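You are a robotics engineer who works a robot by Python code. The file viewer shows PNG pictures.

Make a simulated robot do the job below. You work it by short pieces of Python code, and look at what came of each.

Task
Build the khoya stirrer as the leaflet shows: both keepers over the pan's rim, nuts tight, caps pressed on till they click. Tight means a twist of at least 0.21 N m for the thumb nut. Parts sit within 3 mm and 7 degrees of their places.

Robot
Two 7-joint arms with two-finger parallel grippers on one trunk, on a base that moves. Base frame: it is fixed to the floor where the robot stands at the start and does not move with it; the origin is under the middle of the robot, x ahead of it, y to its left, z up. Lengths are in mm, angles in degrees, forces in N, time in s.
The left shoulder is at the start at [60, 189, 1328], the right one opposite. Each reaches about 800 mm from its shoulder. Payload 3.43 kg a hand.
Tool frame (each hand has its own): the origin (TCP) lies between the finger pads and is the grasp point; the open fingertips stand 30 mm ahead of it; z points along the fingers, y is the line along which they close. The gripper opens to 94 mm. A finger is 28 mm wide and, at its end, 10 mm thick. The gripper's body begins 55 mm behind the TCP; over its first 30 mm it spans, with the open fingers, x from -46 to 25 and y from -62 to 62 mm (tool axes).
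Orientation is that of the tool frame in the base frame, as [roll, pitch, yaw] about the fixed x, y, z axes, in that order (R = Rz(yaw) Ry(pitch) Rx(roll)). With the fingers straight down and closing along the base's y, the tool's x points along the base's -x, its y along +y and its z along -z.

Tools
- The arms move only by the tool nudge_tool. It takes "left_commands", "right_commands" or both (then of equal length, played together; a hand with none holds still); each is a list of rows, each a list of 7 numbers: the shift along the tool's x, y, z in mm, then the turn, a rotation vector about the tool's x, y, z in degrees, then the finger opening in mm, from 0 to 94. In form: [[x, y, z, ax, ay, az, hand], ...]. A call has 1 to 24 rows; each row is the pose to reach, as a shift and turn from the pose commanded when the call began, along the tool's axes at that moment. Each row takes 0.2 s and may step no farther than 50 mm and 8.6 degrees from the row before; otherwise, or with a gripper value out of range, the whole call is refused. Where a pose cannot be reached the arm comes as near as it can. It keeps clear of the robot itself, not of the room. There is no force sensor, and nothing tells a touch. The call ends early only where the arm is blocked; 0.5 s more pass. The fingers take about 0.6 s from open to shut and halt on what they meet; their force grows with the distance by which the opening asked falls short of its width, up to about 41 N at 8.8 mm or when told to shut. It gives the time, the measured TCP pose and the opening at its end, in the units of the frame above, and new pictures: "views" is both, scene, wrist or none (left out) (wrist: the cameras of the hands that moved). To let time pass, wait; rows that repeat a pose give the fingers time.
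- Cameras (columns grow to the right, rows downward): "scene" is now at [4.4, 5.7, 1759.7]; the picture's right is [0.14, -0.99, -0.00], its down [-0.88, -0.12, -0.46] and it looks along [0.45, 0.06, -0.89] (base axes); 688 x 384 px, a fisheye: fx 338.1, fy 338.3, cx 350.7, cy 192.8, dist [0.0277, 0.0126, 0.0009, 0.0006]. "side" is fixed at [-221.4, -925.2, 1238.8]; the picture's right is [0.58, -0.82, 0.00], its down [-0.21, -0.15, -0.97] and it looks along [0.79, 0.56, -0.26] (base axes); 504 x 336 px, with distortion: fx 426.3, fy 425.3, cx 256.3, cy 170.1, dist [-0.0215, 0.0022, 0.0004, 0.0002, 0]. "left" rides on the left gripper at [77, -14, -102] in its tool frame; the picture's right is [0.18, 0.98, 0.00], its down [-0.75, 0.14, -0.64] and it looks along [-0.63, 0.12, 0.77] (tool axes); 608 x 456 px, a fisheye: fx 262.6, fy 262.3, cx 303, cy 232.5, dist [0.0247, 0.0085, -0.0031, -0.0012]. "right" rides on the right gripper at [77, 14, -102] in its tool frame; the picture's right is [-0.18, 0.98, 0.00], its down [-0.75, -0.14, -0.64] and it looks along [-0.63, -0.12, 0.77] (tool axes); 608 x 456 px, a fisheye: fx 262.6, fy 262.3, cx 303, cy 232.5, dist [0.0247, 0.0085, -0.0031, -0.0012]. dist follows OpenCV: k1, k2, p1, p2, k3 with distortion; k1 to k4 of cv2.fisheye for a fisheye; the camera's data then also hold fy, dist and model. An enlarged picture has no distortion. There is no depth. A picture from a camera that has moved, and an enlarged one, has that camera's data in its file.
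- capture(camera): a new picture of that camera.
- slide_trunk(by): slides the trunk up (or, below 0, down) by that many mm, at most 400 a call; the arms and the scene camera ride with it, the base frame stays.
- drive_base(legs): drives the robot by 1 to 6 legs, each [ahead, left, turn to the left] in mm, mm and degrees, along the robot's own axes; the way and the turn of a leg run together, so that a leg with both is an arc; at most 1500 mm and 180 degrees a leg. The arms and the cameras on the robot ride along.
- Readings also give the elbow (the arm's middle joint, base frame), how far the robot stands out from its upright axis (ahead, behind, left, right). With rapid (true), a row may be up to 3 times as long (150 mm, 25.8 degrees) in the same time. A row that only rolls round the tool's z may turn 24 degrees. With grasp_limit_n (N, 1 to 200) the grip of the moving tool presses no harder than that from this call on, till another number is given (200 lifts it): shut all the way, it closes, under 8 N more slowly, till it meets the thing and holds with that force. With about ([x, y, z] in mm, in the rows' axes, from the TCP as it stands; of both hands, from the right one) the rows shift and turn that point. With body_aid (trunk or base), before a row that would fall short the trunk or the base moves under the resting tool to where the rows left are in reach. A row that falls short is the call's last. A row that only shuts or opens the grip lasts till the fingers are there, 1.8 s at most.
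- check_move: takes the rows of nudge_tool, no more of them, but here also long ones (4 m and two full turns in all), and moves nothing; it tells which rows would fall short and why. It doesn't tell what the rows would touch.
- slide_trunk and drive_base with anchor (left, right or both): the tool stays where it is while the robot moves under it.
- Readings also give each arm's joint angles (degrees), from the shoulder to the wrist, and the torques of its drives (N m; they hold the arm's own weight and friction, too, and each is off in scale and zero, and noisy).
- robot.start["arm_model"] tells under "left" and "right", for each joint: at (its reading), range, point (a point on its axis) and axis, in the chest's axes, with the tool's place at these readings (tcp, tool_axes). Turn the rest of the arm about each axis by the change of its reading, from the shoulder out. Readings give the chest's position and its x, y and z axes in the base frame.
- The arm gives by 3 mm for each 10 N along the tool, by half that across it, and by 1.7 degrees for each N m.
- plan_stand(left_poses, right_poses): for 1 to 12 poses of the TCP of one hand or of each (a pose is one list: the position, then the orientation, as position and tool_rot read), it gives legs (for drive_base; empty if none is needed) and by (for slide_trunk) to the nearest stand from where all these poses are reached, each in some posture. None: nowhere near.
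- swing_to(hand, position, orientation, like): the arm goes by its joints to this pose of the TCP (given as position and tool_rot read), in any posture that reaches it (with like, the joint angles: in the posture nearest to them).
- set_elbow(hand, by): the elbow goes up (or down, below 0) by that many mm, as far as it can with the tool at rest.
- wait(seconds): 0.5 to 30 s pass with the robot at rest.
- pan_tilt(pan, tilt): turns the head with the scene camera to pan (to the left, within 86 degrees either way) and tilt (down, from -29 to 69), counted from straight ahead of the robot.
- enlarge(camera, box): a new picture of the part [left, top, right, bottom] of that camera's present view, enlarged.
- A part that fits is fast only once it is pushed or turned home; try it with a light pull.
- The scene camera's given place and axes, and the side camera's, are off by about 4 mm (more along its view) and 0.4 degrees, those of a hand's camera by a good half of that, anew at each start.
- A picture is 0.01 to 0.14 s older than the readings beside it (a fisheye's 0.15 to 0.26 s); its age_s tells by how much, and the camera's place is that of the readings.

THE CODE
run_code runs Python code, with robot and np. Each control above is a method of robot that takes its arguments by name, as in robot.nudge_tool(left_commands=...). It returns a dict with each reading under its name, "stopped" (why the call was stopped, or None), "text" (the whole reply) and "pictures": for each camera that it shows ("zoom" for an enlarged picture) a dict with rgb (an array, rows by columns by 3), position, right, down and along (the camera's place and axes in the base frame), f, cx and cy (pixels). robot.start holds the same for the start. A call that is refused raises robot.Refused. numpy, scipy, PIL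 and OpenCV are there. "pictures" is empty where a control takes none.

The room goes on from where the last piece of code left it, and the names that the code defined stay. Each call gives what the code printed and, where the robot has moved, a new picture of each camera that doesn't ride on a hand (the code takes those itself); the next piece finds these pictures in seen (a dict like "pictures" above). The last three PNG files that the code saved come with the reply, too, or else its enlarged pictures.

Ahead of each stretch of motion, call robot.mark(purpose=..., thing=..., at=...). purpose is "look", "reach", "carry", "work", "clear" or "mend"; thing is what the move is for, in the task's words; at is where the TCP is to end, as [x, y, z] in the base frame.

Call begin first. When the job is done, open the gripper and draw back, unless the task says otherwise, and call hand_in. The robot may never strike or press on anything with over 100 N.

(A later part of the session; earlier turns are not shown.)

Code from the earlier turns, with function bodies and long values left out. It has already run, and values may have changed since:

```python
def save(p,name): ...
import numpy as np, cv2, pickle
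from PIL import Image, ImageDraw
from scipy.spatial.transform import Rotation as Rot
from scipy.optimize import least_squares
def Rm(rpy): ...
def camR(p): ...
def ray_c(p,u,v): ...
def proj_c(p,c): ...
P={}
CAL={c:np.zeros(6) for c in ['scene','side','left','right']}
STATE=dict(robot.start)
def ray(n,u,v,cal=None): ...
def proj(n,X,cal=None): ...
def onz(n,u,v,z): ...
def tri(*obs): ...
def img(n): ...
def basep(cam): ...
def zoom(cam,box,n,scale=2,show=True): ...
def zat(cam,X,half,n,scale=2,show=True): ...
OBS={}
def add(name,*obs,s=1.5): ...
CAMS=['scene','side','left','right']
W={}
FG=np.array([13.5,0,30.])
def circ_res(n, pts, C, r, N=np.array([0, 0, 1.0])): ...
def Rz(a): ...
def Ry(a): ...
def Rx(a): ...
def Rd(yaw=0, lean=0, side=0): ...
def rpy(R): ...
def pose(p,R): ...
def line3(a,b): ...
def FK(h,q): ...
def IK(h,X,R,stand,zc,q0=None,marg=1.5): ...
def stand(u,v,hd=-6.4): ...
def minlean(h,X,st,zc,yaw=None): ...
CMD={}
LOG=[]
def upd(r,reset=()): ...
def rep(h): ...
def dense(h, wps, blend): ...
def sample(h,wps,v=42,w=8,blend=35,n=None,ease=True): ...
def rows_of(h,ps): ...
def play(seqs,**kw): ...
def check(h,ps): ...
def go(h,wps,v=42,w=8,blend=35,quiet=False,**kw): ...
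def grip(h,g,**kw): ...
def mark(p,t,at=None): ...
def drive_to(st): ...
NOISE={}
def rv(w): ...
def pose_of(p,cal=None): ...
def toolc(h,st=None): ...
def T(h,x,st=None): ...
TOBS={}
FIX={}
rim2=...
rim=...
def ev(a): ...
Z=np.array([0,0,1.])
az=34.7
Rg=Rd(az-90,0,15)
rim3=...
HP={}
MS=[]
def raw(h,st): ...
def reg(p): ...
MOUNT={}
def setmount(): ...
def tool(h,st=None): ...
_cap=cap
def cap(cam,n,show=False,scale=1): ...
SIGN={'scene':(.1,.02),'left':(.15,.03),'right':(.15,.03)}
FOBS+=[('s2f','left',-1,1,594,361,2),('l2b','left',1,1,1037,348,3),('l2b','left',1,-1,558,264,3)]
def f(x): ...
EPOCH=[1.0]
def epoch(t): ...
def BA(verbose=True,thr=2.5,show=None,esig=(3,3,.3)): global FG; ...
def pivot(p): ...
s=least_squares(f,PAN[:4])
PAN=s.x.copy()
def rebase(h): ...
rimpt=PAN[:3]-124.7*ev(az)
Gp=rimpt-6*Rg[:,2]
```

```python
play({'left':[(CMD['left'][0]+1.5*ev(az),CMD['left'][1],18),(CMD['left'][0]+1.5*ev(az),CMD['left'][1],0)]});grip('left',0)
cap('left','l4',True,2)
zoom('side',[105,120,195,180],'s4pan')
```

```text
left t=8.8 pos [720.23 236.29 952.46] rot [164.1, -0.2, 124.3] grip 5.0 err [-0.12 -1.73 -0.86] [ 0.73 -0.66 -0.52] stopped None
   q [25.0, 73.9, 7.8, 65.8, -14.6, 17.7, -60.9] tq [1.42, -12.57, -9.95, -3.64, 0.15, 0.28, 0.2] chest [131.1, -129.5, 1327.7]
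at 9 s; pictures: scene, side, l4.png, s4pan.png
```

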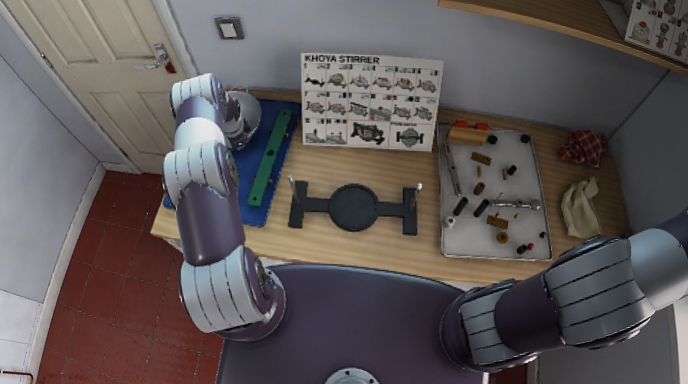

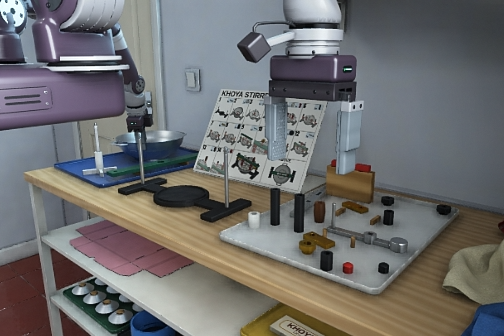

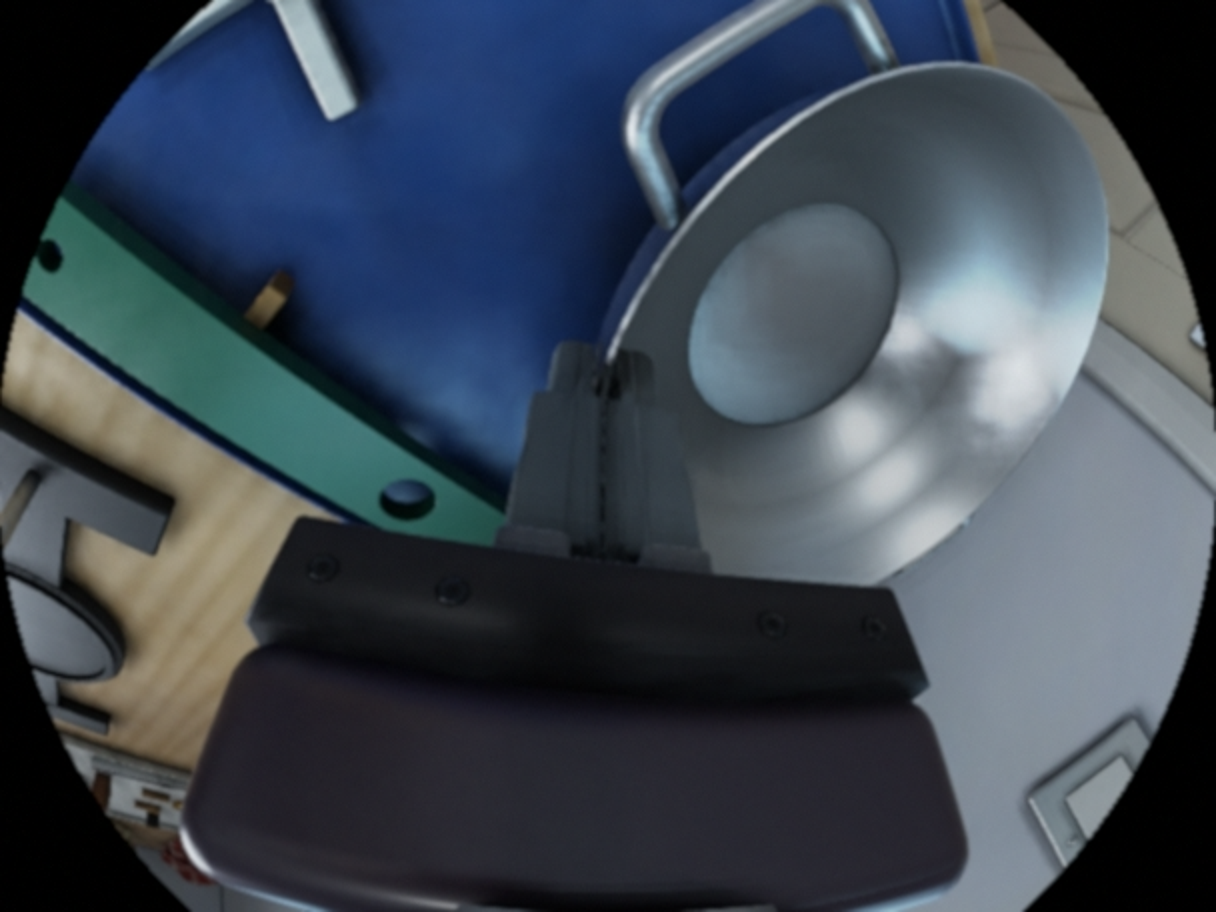

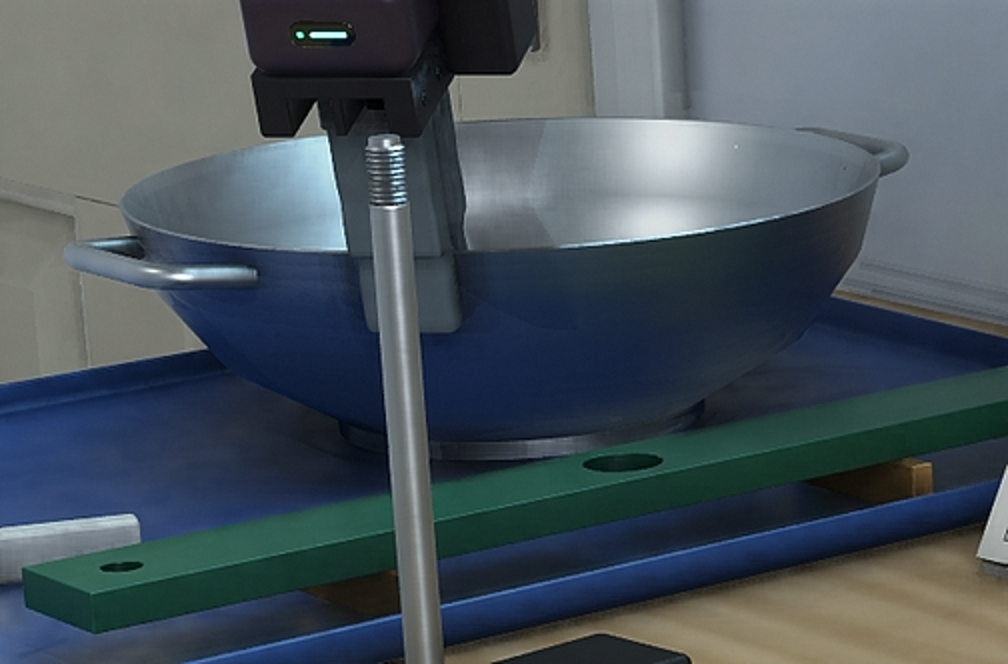

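```python
zoom('side',[200,85,340,178],'s4leaf',show=False);zoom('scene',[295,45,450,160],'h4leaf',show=False)
print('leaflet top left',tri(('_side_8.80',220,89),('_scene_8.80',302,53)))
print('shaft top',onz('s0sh',458,74,1030),onz('s0sh',458,74,1036),tri(('s0sh',488,351),('l2a',795,360)))
mark('carry','pan',[447,-202,962])
c=CMD['left'][0]
go('left',[(c+[0,0,25],),(c+[-25,-5,110],)],v=25)
cap('left','l5',True,2)
zoom('side',[100,80,200,147],'s5pan')
```

```text
leaflet top left (array([ 917.68,   42.73, 1126.86]), array([2.46, 2.46]))
shaft top [ 583.6   290.12 1030.  ] [ 560.29  254.85 1036.  ] (array([577.24, 281.29, 936.03]), array([0.98, 0.98]))
left t=11.0 pos [ 693.14  230.89 1062.98] rot [165.9, 0.2, 124.8] grip 9.9 err [-2.2  -2.13 -0.34] [-0.73  0.55 -0.06] stopped None
   q [25.7, 53.1, 9.4, 83.0, -9.8, 21.1, -65.7] tq [-0.8, -16.52, -16.11, -7.15, -0.51, -1.76, 0.07] chest [131.5, -128.8, 1327.2]
at 11 s; pictures: scene, side, l5.png, s5pan.png
```

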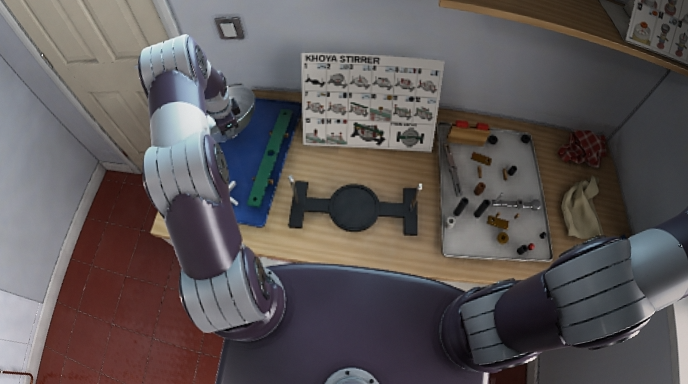

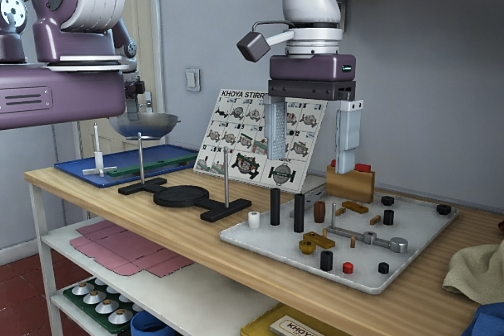

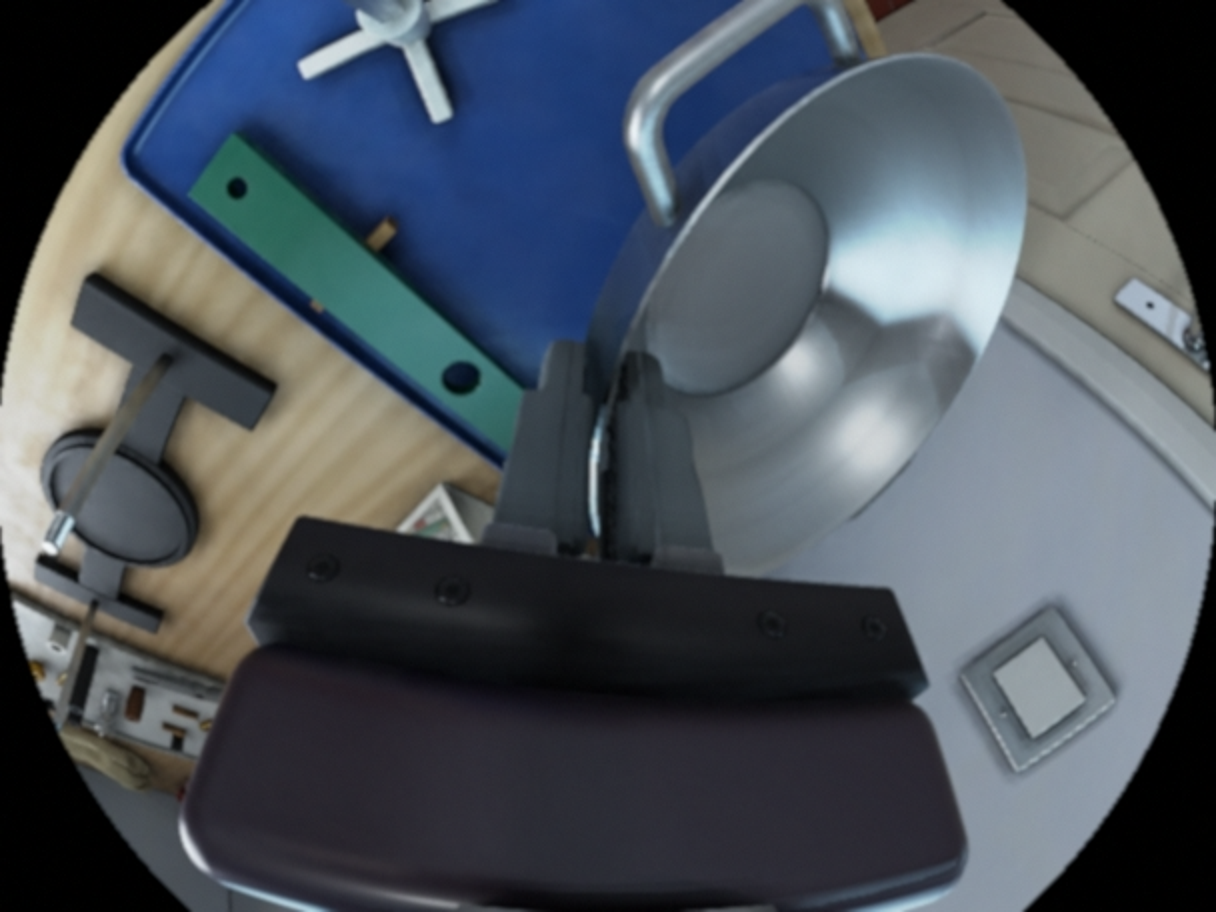

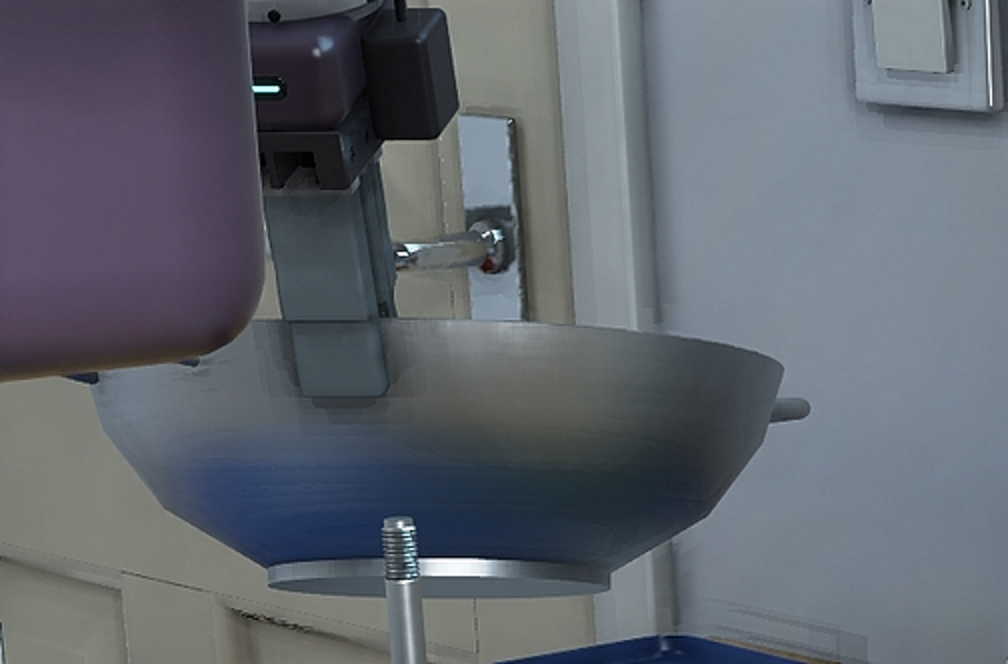

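```python
rim5=[(590,470),(600,412),(640,305),(690,222),(750,143),(820,88),(880,60),(935,54),(990,85),(1020,150),(1027,210),(1012,290),(975,370),(930,440),(860,510),(790,560)]
def fitpan(obs,x0,R=125.7):
    def f(x):
        N=np.array([x[3],x[4],1.]);N/=np.linalg.norm(N);return np.concatenate([circ_res(n,p,x[:3]-d*N,r,N)/s for n,p,d,r,s in obs])
    s=least_squares(f,x0);x=s.x;N=np.array([x[3],x[4],1.]);N/=np.linalg.norm(N)
    print('rim centre',x[:3],'tilt',np.degrees(np.arccos(N[2])).round(2),'towards',np.degrees(np.arctan2(N[1],N[0])).round(1),'res',s.fun.round(0));return x[:3],N
C5,N5=fitpan([('l5',rim5,0,125.7,1),('s5pan',[(784,370),(740,347),(650,331),(550,322),(450,319),(270,320)],0,125.7,1),('s5pan',[(268,582),(330,594),(470,598),(560,595),(610,586)],83,63,1)],[795,300,1030,.2,.1])
o,R=toolc('left');print(R.T@(C5-o),R.T@N5)
print('pan at rest in tool',Rg.T@(PAN[:3]-Gp),Rg.T@Z)
for k in LOG[-4:]: print(k['time'],k['left_joint torques'])
```

```text
rim centre [ 792.05  303.4  1025.07] tilt 14.6 towards 37.1 res [-0. -1. -1. -2.  2. -0. -0.  1. -3. -5. -1.  1. -0.  1. -2. -2.  3.  3.  0. -1.  0.  1. -3.  1.  1.  2.  1.]
[  3.62 109.62  66.67] [ 0.01  0.48 -0.88]
pan at rest in tool [ -0.   120.45  38.27] [ 0.    0.26 -0.97]
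7.8 [-0.24, -13.88, -10.72, -3.72, -0.26, -0.34, 0.13]
8.5 [0.79, -13.01, -10.0, -3.29, 0.06, 0.21, 0.23]
8.8 [1.42, -12.57, -9.95, -3.64, 0.15, 0.28, 0.2]
11.0 [-0.8, -16.52, -16.11, -7.15, -0.51, -1.76, 0.07]
at 11 s; pictures: none, as the robot has not moved
```

```python
from scipy.ndimage import map_coordinates, gaussian_filter
def gray(n,sig=.8):
    p=P[n]
    if '_g' not in p or p['_g'][0]!=sig: p['_g']=(sig,gaussian_filter(p['rgb'].astype(float),(sig,sig,0)))
    return p['_g'][1]
def snap(n,q,nrm,k=6,sig=.8):
    # strongest colour edge along the normals, in displayed pixels
    s=P[n]['scale'];G=gray(n,sig);t=np.arange(-k,k+.01,.25);xy=(q[:,None,:]+t[None,:,None]*nrm[:,None,:]+.5)/s-.5
    v=np.stack([map_coordinates(G[...,c],[xy[...,1],xy[...,0]],order=3,mode='nearest') for c in range(3)],-1)
    g=np.linalg.norm(np.gradient(v,axis=1),axis=2)*4*s;i=g.argmax(1);ok=(i>1)&(i<len(t)-2)
    H,W_=G.shape[:2];ok&=(xy[...,0].min(1)>1)&(xy[...,1].min(1)>1)&(xy[...,0].max(1)<W_-2)&(xy[...,1].max(1)<H-2)
    return q+t[i][:,None]*nrm,np.where(ok,g.max(1),0)
def circle(C,r,N=Z,a0=0,a1=360,m=72):
    N=np.array(N,float);N=N/np.linalg.norm(N);e1=np.cross([0,1,0],N);e1/=np.linalg.norm(e1);e2=np.cross(N,e1);a=np.radians(np.linspace(a0,a1,m))
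    return np.array(C)+r*(np.outer(np.cos(a),e1)+np.outer(np.sin(a),e2))
def edges(n,X,k=6,gmin=1.,sig=.8):
    q=proj(n,X);t=np.gradient(q,axis=0);t/=np.linalg.norm(t,axis=1)[:,None];p,g=snap(n,q,t[:,::-1]*[1,-1],k,sig);return p[g>gmin]
def draw(n,curves=(),pts=(),out=None,gamma=1,crop=None):
    im=img(n)
    if gamma!=1: im=Image.fromarray((255*(np.array(im)/255.)**gamma).astype('uint8'))
    d=ImageDraw.Draw(im);cols=['lime','yellow','cyan','magenta','orange','red']
    for i,X in enumerate(curves): d.line([tuple(x) for x in proj(n,np.array(X,float))],fill=cols[i%6],width=1)
    for p in pts:
        if len(p)==3: p=proj(n,np.array(p,float))
        d.ellipse([p[0]-1.5,p[1]-1.5,p[0]+1.5,p[1]+1.5],fill='red')
    if crop: im=im.crop(crop)
    im.save((out or n)+'.png')
zat('scene',[550,-123,875],40,'h5seat',show=False);zat('side',[550,-123,875],42,'s5seat',show=False)
x=np.array([550,-123,879.,68])
for k in (14,8,5):
    e1=edges('h5seat',circle(x[:3],x[3],Z,110,250),k);e2=edges('s5seat',circle(x[:3],x[3],Z,160,290),k);e3=edges('h5seat',circle(x[:3],x[3]-4.5,Z,-70,70),k);e4=edges('s5seat',circle(x[:3],x[3]-4.5,Z,-20,110),k)
    s=least_squares(lambda x:np.r_[circ_res('h5seat',e1,x[:3],x[3]),circ_res('s5seat',e2,x[:3],x[3]),circ_res('h5seat',e3,x[:3],x[3]-4.5),circ_res('s5seat',e4,x[:3],x[3]-4.5)],x,loss='cauchy');x=s.x;print(x,np.median(np.abs(s.fun)))
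for n,e in(('h5seat',np.r_[e1,e3]),('s5seat',np.r_[e2,e4])): draw(n,[circle(x[:3],x[3]),circle(x[:3],x[3]-4.5)],e,gamma=.55)
```

```text
[ 548.91 -121.37  880.66   67.89] 0.6051811123874953
[ 548.88 -121.38  880.74   67.89] 0.6331589208244459
[ 548.93 -121.39  880.65   67.91] 0.5278054613221619
at 11 s; pictures: h5seat.png, s5seat.png
```

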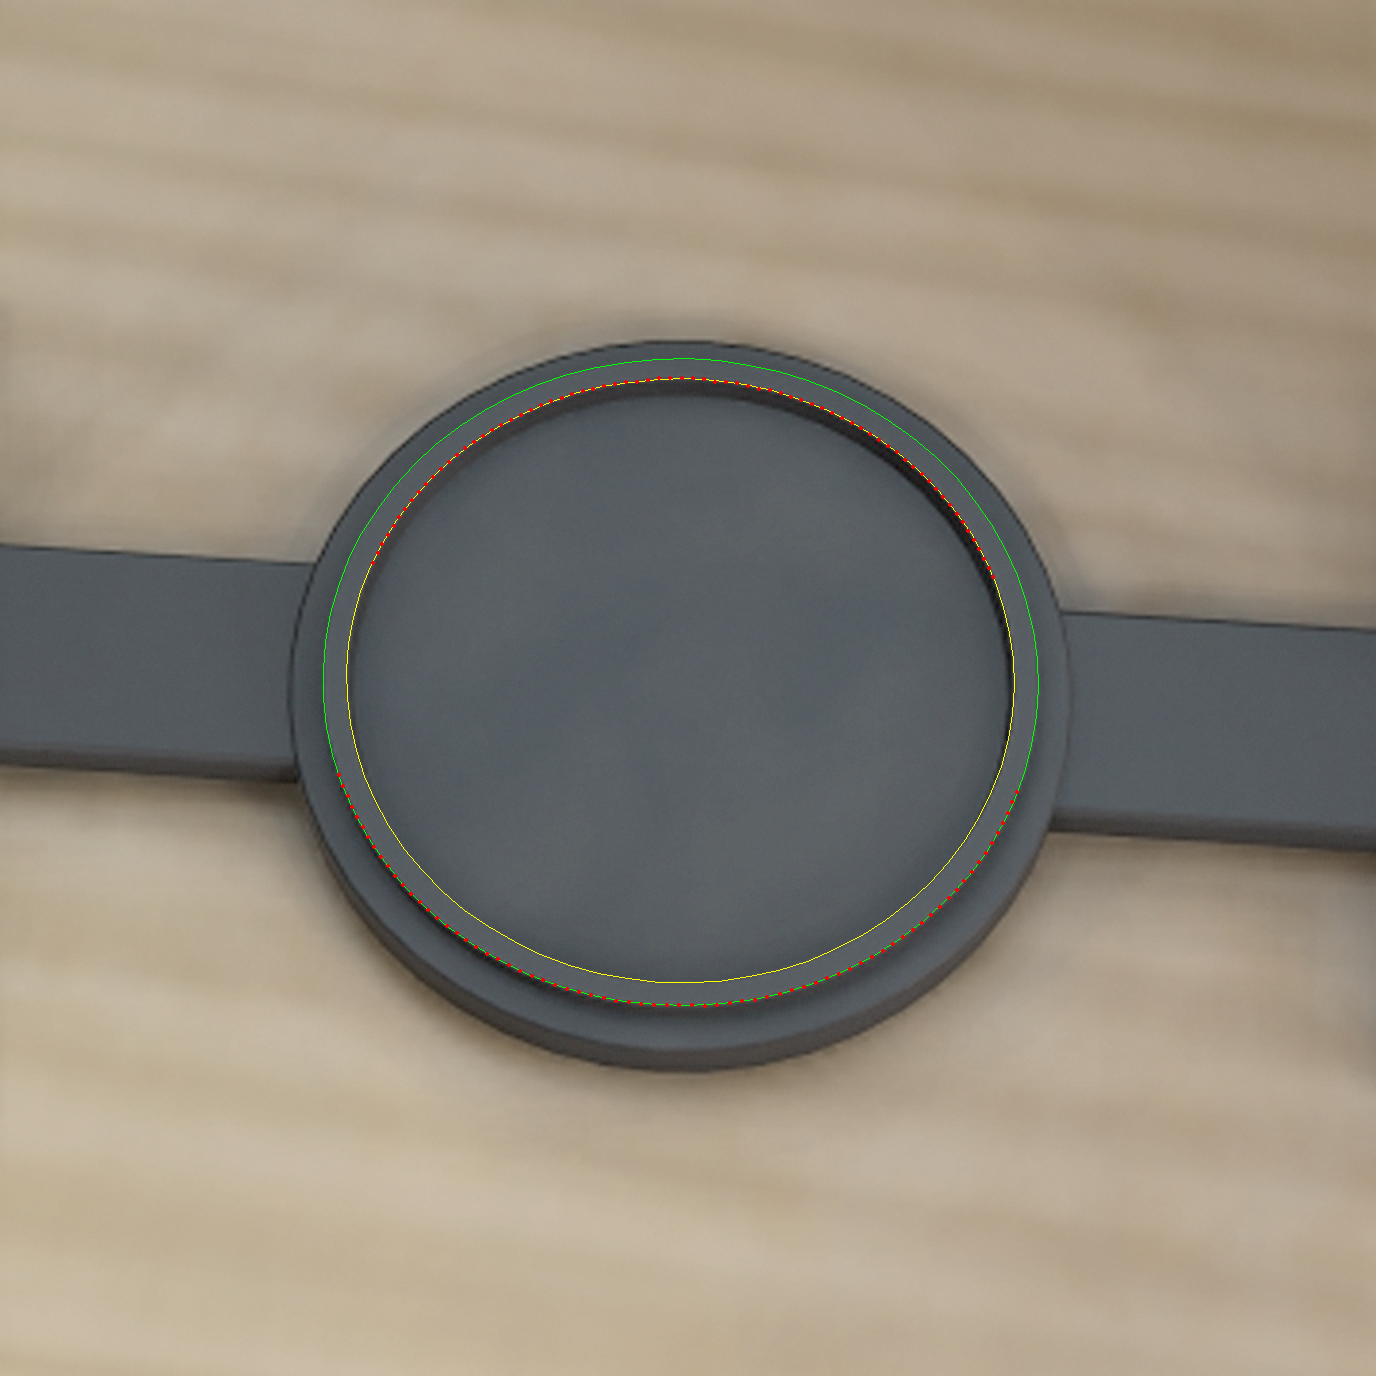

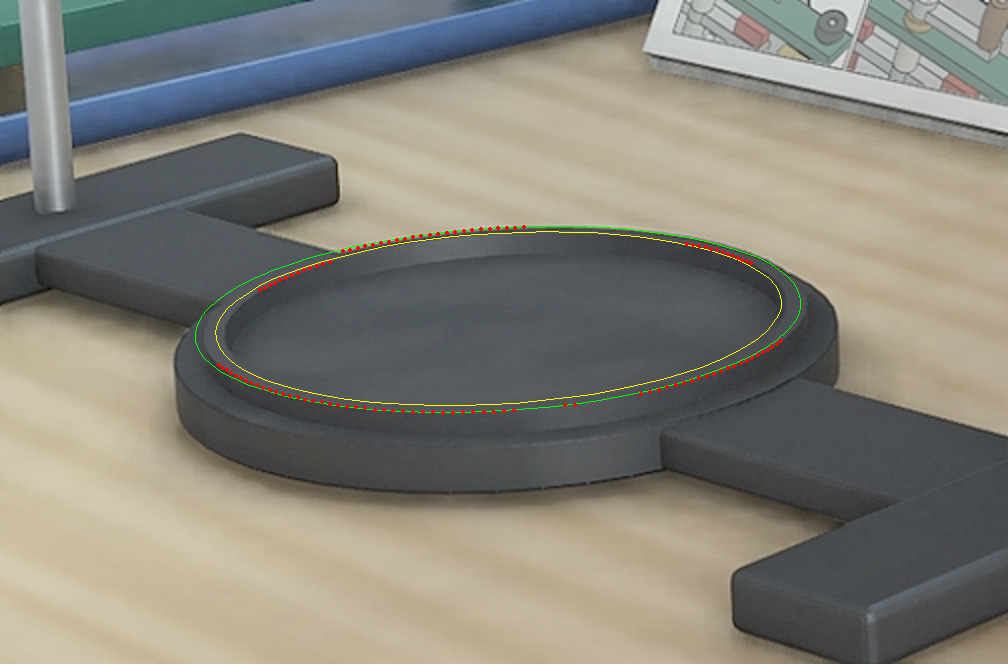

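```python
def sample(h,wps,v=42,w=8,blend=35,n=None,ease=True,ramp=None):
    X,Rs,G=dense(h,wps,blend)
    dr=(Rs[:-1].inv()*Rs[1:]).as_rotvec(degrees=True)
    c=np.r_[0,np.cumsum(np.maximum.reduce([np.linalg.norm(np.diff(X,axis=0),axis=1)/v,np.linalg.norm(dr,axis=1)/w,np.abs(np.diff(G))/30,np.full(len(dr),1e-9)]))]
    tot=c[-1]
    if ramp:
        N=n or int(np.ceil(tot+ramp)); i=np.arange(N)+.5; wt=np.minimum(1,np.minimum(i,N-i)/ramp)
    else:
        N=n or max(1,int(np.ceil(tot+(1.5 if ease and tot>1.2 else 0)))); wt=np.ones(N)
        if ease and N>=4: wt[0]=.5;wt[-1]=.3;wt[-2]=.7
        elif ease and N==3: wt[:]=[.7,1,.45]
    k=np.cumsum(wt)/wt.sum()*tot; idx=np.clip(np.searchsorted(c,k-1e-9),0,len(X)-1); idx[-1]=len(X)-1
    return [(X[i],Rs[int(i)].as_matrix(),G[i]) for i in idx]
SEAT=np.array([549.6,-122.8,875.])
o,R=toolc('left');Ct=R.T@(C5-o);Nt=R.T@N5;Ft=Ct-83*Nt
R1=Rz(4.7)@CMD['left'][1]
tgt=SEAT+[0,0,60]-R1@Ft;print(tgt)
wps=[([680,205,1205],),([tgt[0]+10,tgt[1]+20,1200],R1),(tgt,R1)]
ps=sample('left',wps,v=40,blend=70,ramp=3,n=24)
print(check('left',ps)['text'],max(np.linalg.norm(a[0]-b[0]) for a,b in zip(ps,ps[1:])))
def panpts(p,R):
    N=R@Nt;C=p+R@Ct;return np.vstack([circle(C-d*N,r,N,m=90) for d,r in ((0,126),(28,120),(55,100),(76,64),(83,63),(83,30),(9,158))[:6]])
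for p,R,g in ps:
    X=panpts(p,R);d=[]
    for S in (W['studL'],W['studR'],np.array([577,281,1035.])):
        v=X-S;v[:,2]=np.maximum(v[:,2],0);d.append(np.linalg.norm(v,axis=1).min())
    print(p.round(),np.round(d),X[:,2].min().round())
```

```text
[ 471.63 -190.87 1051.66]
every row is in reach 32.940411504305814
[ 695.  232. 1069.] [231. 521.  95.] 937.0
[ 693.  229. 1085.] [228. 518.  94.] 953.0
[ 690.  224. 1111.] [227. 513.  97.] 979.0
[ 687.  217. 1142.] [229. 510. 107.] 1011.0
[ 681.  206. 1172.] [229. 503. 115.] 1040.0
[ 669.  185. 1194.] [217. 485. 120.] 1062.0
[ 655.  158. 1203.] [197. 459. 119.] 1072.0
[ 640.  130. 1204.] [174. 429. 114.] 1072.0
[ 625.  101. 1204.] [151. 399. 113.] 1072.0
[ 610.   73. 1203.] [127. 369. 116.] 1072.0
[ 595.   43. 1203.] [105. 339. 124.] 1071.0
[ 580.   15. 1202.] [ 88. 311. 135.] 1071.0
[ 564.  -14. 1202.] [ 76. 282. 148.] 1070.0
[ 550.  -42. 1202.] [ 67. 253. 165.] 1070.0
[ 535.  -70. 1201.] [ 60. 225. 184.] 1070.0
[ 519.  -99. 1201.] [ 58. 197. 207.] 1069.0
[ 505. -127. 1199.] [ 64. 171. 230.] 1067.0
[ 491. -154. 1186.] [ 62. 140. 249.] 1055.0
[ 481. -172. 1162.] [ 53. 110. 258.] 1030.0
[ 477. -180. 1131.] [ 36.  88. 259.] 1000.0
[ 475. -184. 1099.] [ 28.  70. 260.] 968.0
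[ 473. -188. 1073.] [ 25.  59. 264.] 941.0
[ 472. -190. 1057.] [ 27.  57. 266.] 925.0
[ 472. -191. 1052.] [ 28.  56. 267.] 920.0
at 11 s; pictures: scene, side
```

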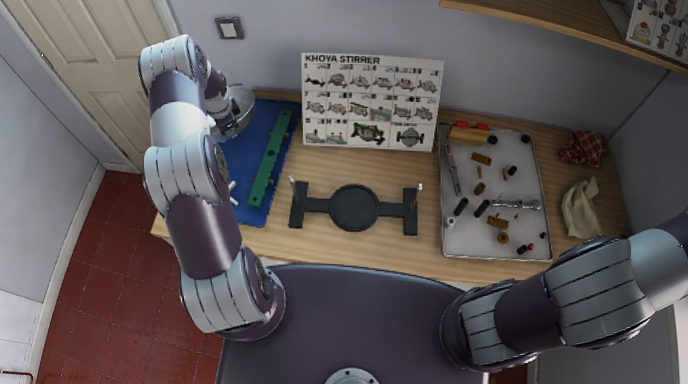

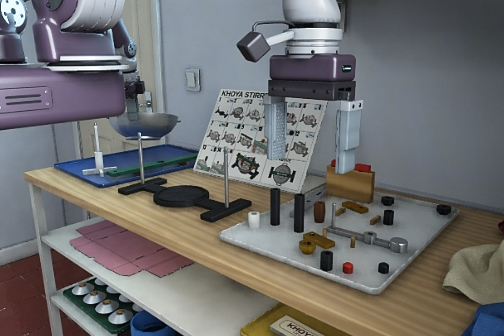

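```python
tgt=tgt-6*ev(39.4)
wps=[([680,205,1200],),([tgt[0]+5,tgt[1]+5,1195],R1),(tgt,R1)]
ps=sample('left',wps,v=40,blend=70,ramp=3,n=24)
play({'left':ps});rep('left')
cap('left','l6',True,2)
zoom('side',[135,135,235,210],'s6pan')
```

```text
left t=16.7 pos [ 466.18 -196.98 1049.94] rot [165.0, 0.2, 129.2] grip 11.4 err [-0.81 -2.3  -1.71] [-0.12  0.02 -0.13] stopped None
   q [-45.8, 32.6, 31.7, 99.7, -43.7, 21.8, 43.3] tq [0.49, -12.22, -11.16, -3.91, -0.55, 1.37, 0.05] chest [130.1, -131.7, 1329.0]
at 17 s; pictures: scene, side, l6.png, s6pan.png
```

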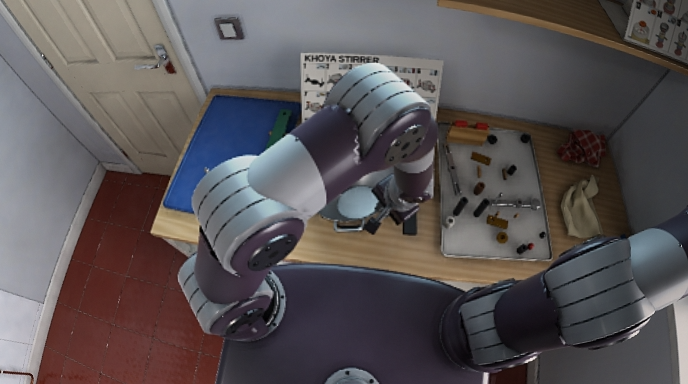

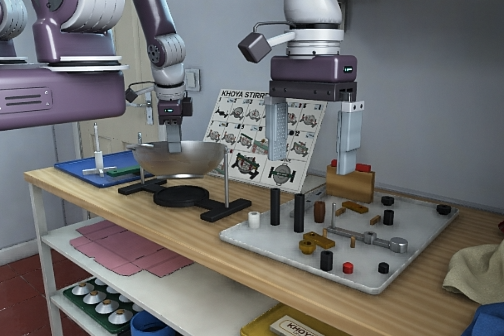

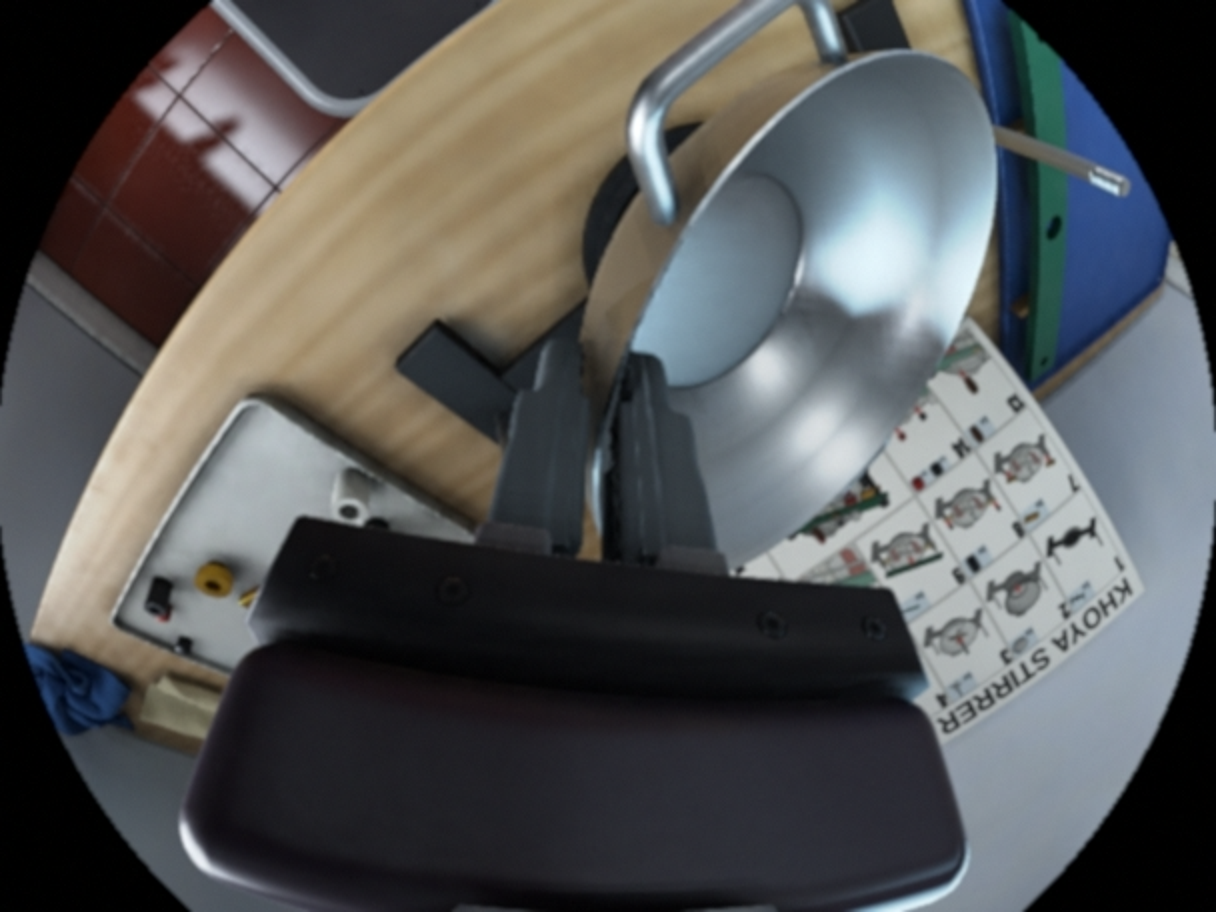

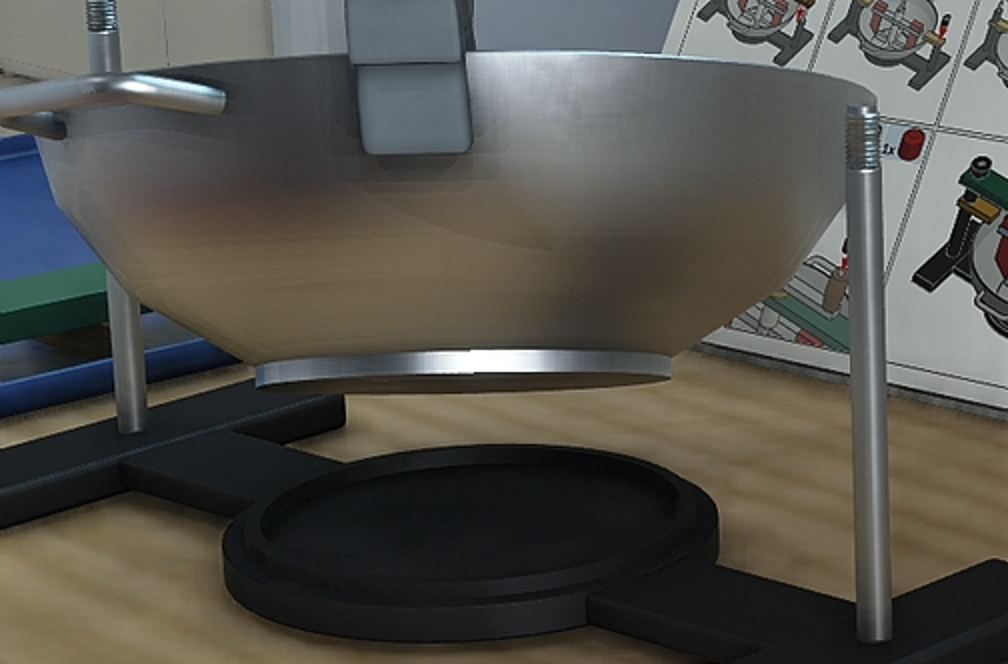

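```python
def autopan(C,N,views,k=8):
    for kk in (k,5):
        obs=[(n,edges(n,circle(C-d*N,r,N,a0,a1),kk,gmin=2),d,r,s) for n,d,r,a0,a1,s in views]
        def f(x):
            N=np.array([x[3],x[4],1.]);N/=np.linalg.norm(N);return np.concatenate([circ_res(n,p,x[:3]-d*N,r,N)/s for n,p,d,r,s in obs])
        s=least_squares(f,np.r_[C,N[:2]/N[2]],loss='cauchy');x=s.x;C=x[:3];N=np.array([x[3],x[4],1.]);N/=np.linalg.norm(N)
    print('rim',C,'tilt',np.degrees(np.arccos(N[2])).round(2),'to',np.degrees(np.arctan2(N[1],N[0])).round(1),'foot',C-83*N,'med',np.median(np.abs(s.fun)).round(2));return C,N,obs
rim6=[(630,345),(660,280),(700,205),(760,135),(830,76),(880,53),(925,54),(975,90),(997,170),(985,260),(950,350),(900,430),(830,505),(750,558)]
C6,N6=fitpan([('l6',rim6,0,125.7,1),('s6pan',[(876,98),(830,78),(740,63),(600,54),(480,52),(340,55),(200,63)],0,125.7,1),('s6pan',[(256,386),(330,392),(450,393),(600,388),(671,378)],83,63,1)],[570,-110,1000,.25,.2])
for r in (61,62,63):
  s=least_squares(lambda x:circ_res('s6pan',[(256,386),(330,392),(450,393),(600,388),(671,378),(370,376),(470,373),(560,373),(640,375)],C6-x[0]*N6,x[1],N6),[83,r]);print(s.x,s.fun)
draw('s6pan',[circle(C6,125.7,N6),circle(C6-83*N6,62.5,N6),circle(SEAT+[0,0,5.5],63.4),circle(SEAT+[0,0,5.5],68)],[W['studR']],gamma=.6)
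draw('l6',[circle(C6,125.7,N6),circle(C6-77*N6,58.5,N6),circle(SEAT+[0,0,5.5],68),circle(SEAT-[0,0,12],75)],[W['studL'],W['white'],W['br_c']],gamma=.7)
hh=tri(('s6pan',224,101),('l6',668,222));h2=tri(('s6pan',62,125),('l6',835,60));print(hh,h2)
d=h2[0]-hh[0];print('handle az',np.degrees(np.arctan2(-d[0],d[1])))
```

```text
rim centre [ 558.25 -116.45 1003.15] tilt 18.61 towards 40.4 res [-2. -2.  2. -0.  1.  1. -2. -4. -3. -1.  1.  1.  0. -4.  2.  2. -0. -0. -0.  0. -1. -0.  3.  1.  1. -0.]
[82.54 61.68] [ 0.82  1.36 -0.18 -0.74 -0.3  -0.53 -0.5   0.29  0.6 ]
[82.54 61.68] [ 0.82  1.36 -0.18 -0.74 -0.3  -0.53 -0.5   0.29  0.6 ]
[82.54 61.68] [ 0.82  1.36 -0.18 -0.74 -0.3  -0.53 -0.5   0.29  0.6 ]
(array([ 442.73, -147.14, 1028.74]), array([0.48, 0.48])) (array([ 441.97,  -78.49, 1013.94]), array([1.14, 1.14]))
handle az 0.6351498280894308
at 17 s; pictures: s6pan.png, l6.png
```

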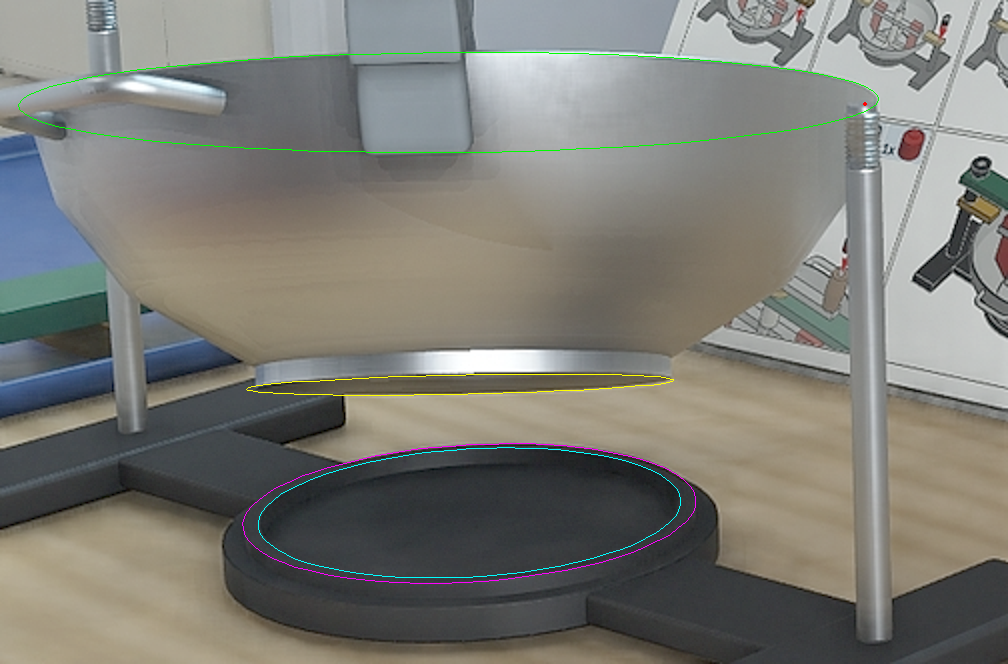

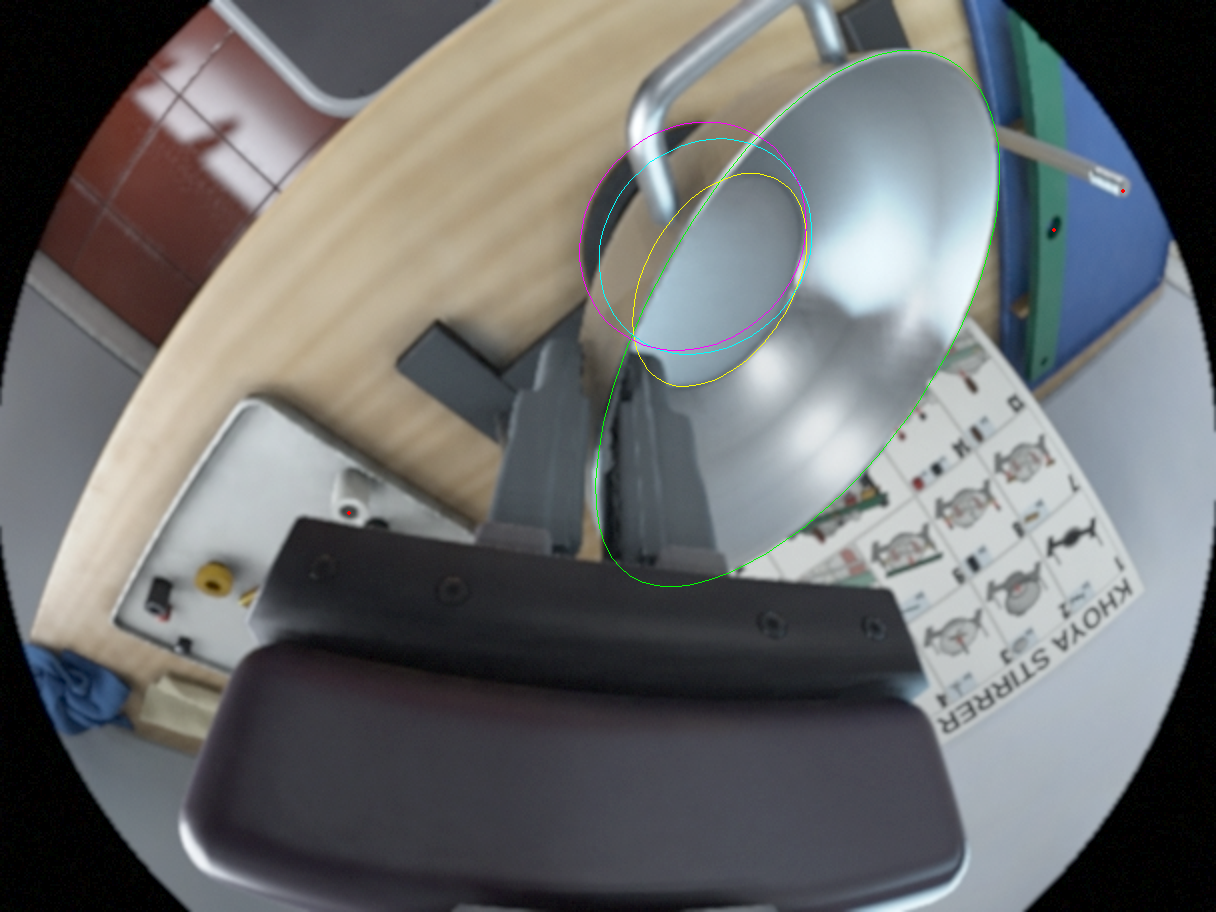

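```python
o,R=toolc('left'); eaz=np.degrees(np.arctan2(N6[1],N6[0])); tl=np.degrees(np.arccos(N6[2]))
F6=C6-82.6*N6+0.9*ev(-44); e=ev(eaz); t=np.cross(Z,e); low=F6+61*(e*np.cos(np.radians(tl))-Z*np.sin(np.radians(tl)))
lowT=R.T@(low-o); print('low edge',low)
Ra=Rz(-1.7)@R; e2=Rz(-1.7)@e; t2=np.cross(Z,e2); E=SEAT+61*e2+[0,0,0.3]
rebase('left')
wps=[(E+[0,0,14]-3*e2-Ra@lowT,Ra)]
for k,a in enumerate(np.linspace(0,tl,7)):
    Rk=rv(-t2*a)@Ra; wps.append((E-(3*(1-a/tl)**2)*e2-Rk@lowT,Rk))
ps=sample('left',wps,v=9,w=3,blend=4,ramp=2);print(len(ps),wps[-1][0],check('left',ps)['text'])
mark('carry','pan',wps[-1][0])
play({'left':ps});rep('left')
cap('left','l7',True,2)
zoom('side',[135,140,235,215],'s7pan')
```

```text
low edge [582.87 -96.71 905.4 ]
14 [ 447.88 -205.24  963.2 ] every row is in reach
left t=20.0 pos [ 445.95 -205.08  963.38] rot [146.3, -0.4, 127.8] grip 11.4 err [-1.93  0.16  0.19] [ 0.41 -0.04  0.17] stopped None
   q [-58.9, 47.1, 45.1, 77.4, -62.6, 37.4, 72.7] tq [-0.73, -11.97, -10.24, -2.38, -0.6, 2.59, 0.08] chest [129.9, -131.8, 1329.0]
at 20 s; pictures: scene, side, l7.png, s7pan.png
```

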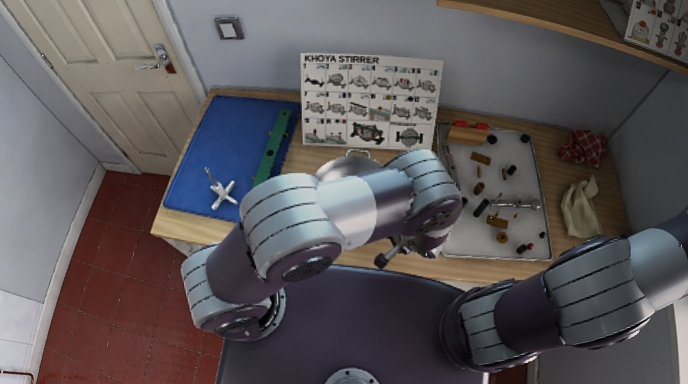

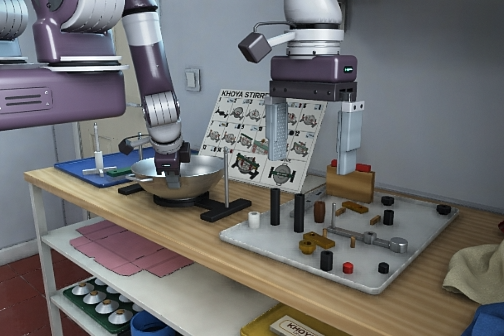

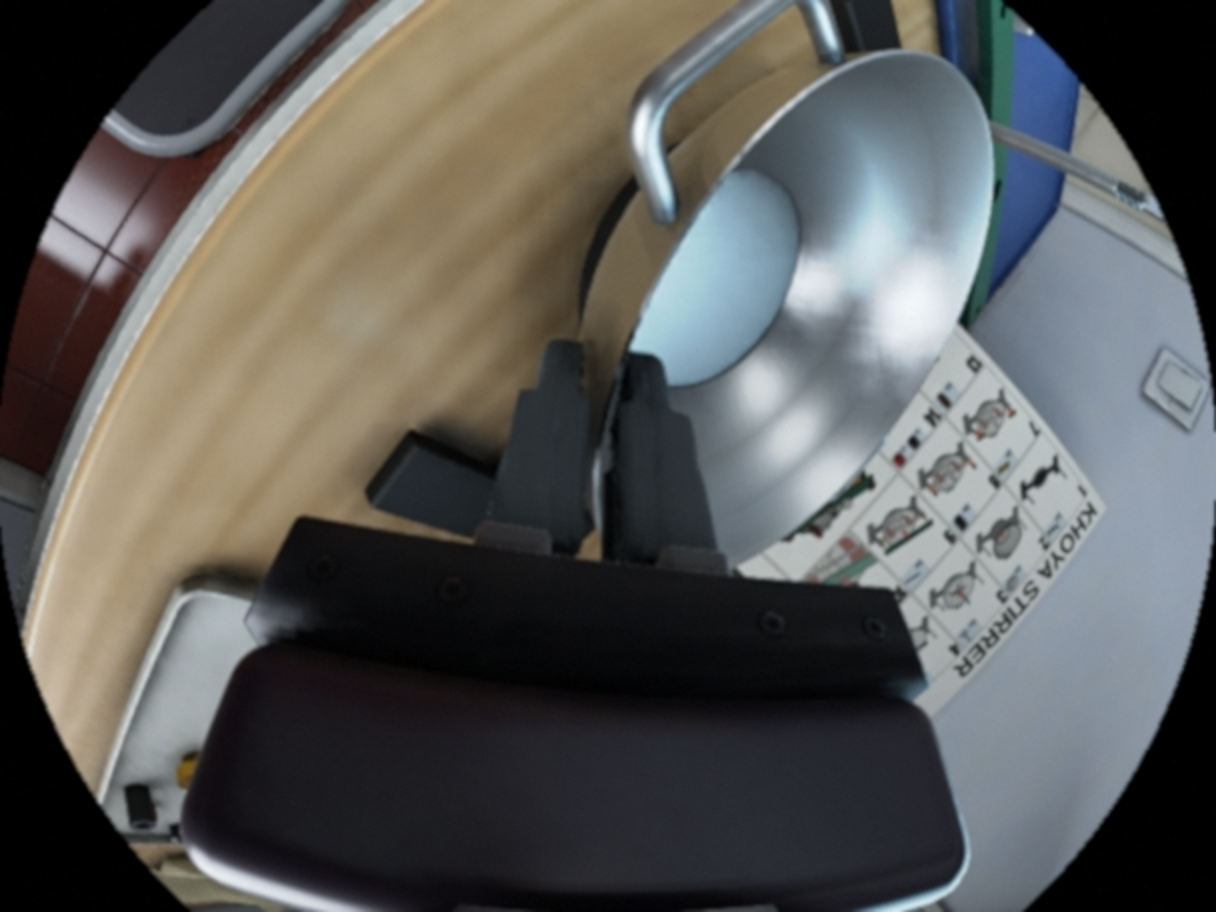

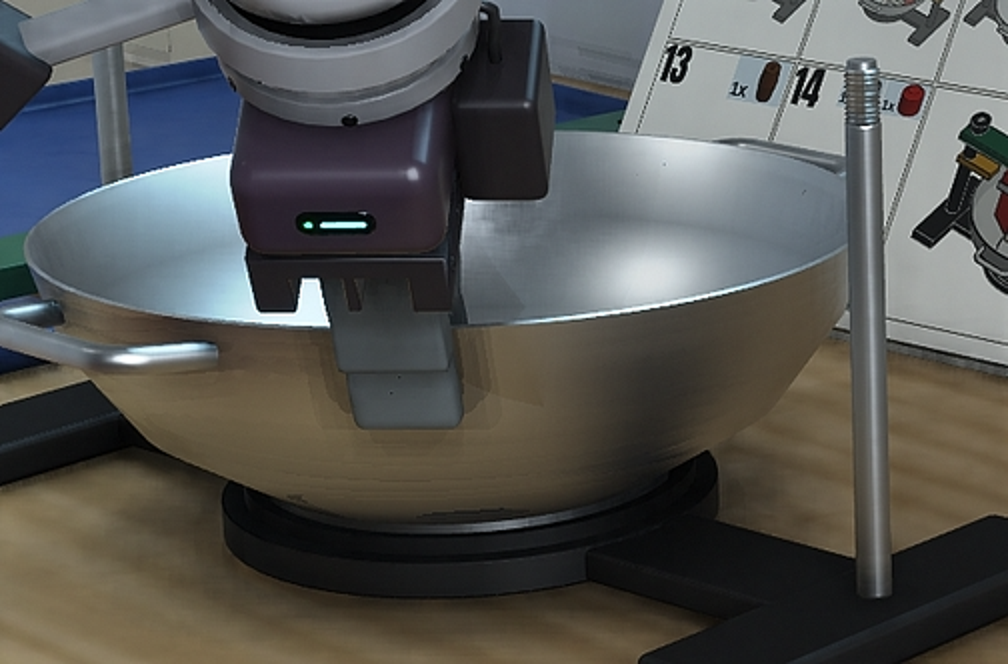

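```python
C7,N7,obs=autopan(SEAT+[0,0,83],Z,[('l7',0,125.7,-20,190,1),('s7pan',0,125.7,120,200,1),('s7pan',0,125.7,240,310,1),('s7pan',0,125.7,0,30,1)],k=10)
zoom('side',[145,175,229,225],'s7foot')
draw('s7foot',[circle(C7-76*N7,61,N7,130,320),circle(SEAT+[0,0,5.5],63.4,Z,130,320)],gamma=.6)
```

```text
rim [ 552.32 -119.43  956.74] tilt 0.85 to 33.5 foot [ 551.29 -120.11  873.75] med 0.6
at 20 s; pictures: s7foot.png
```

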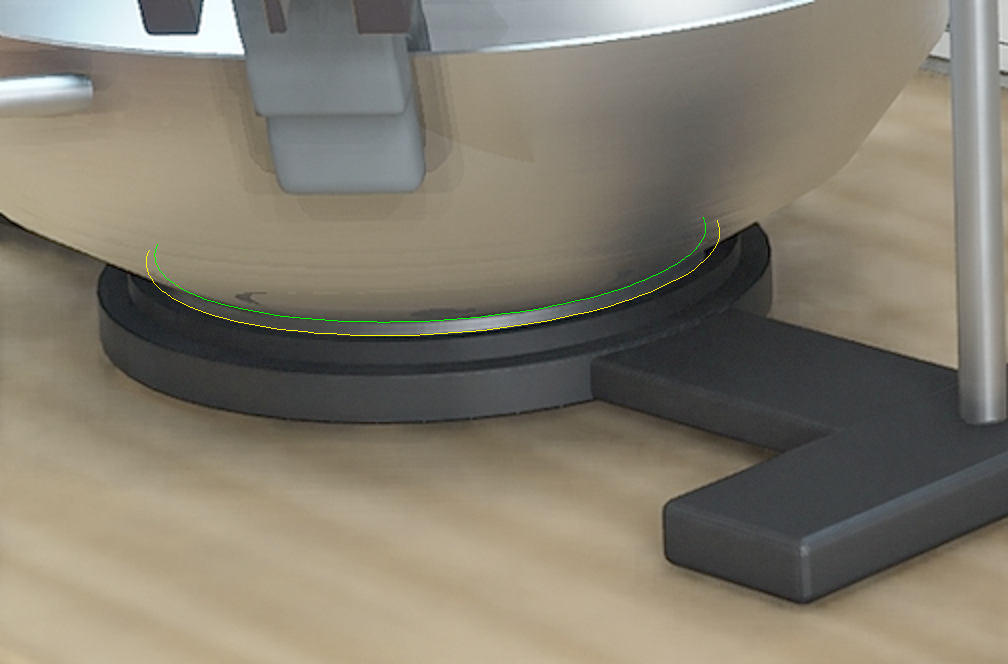

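```python
zat('scene',[577,281,940],32,'h7sh');zoom('side',[75,115,125,185],'s7sh')
```

```text
at 20 s; pictures: h7sh.png, s7sh.png
```

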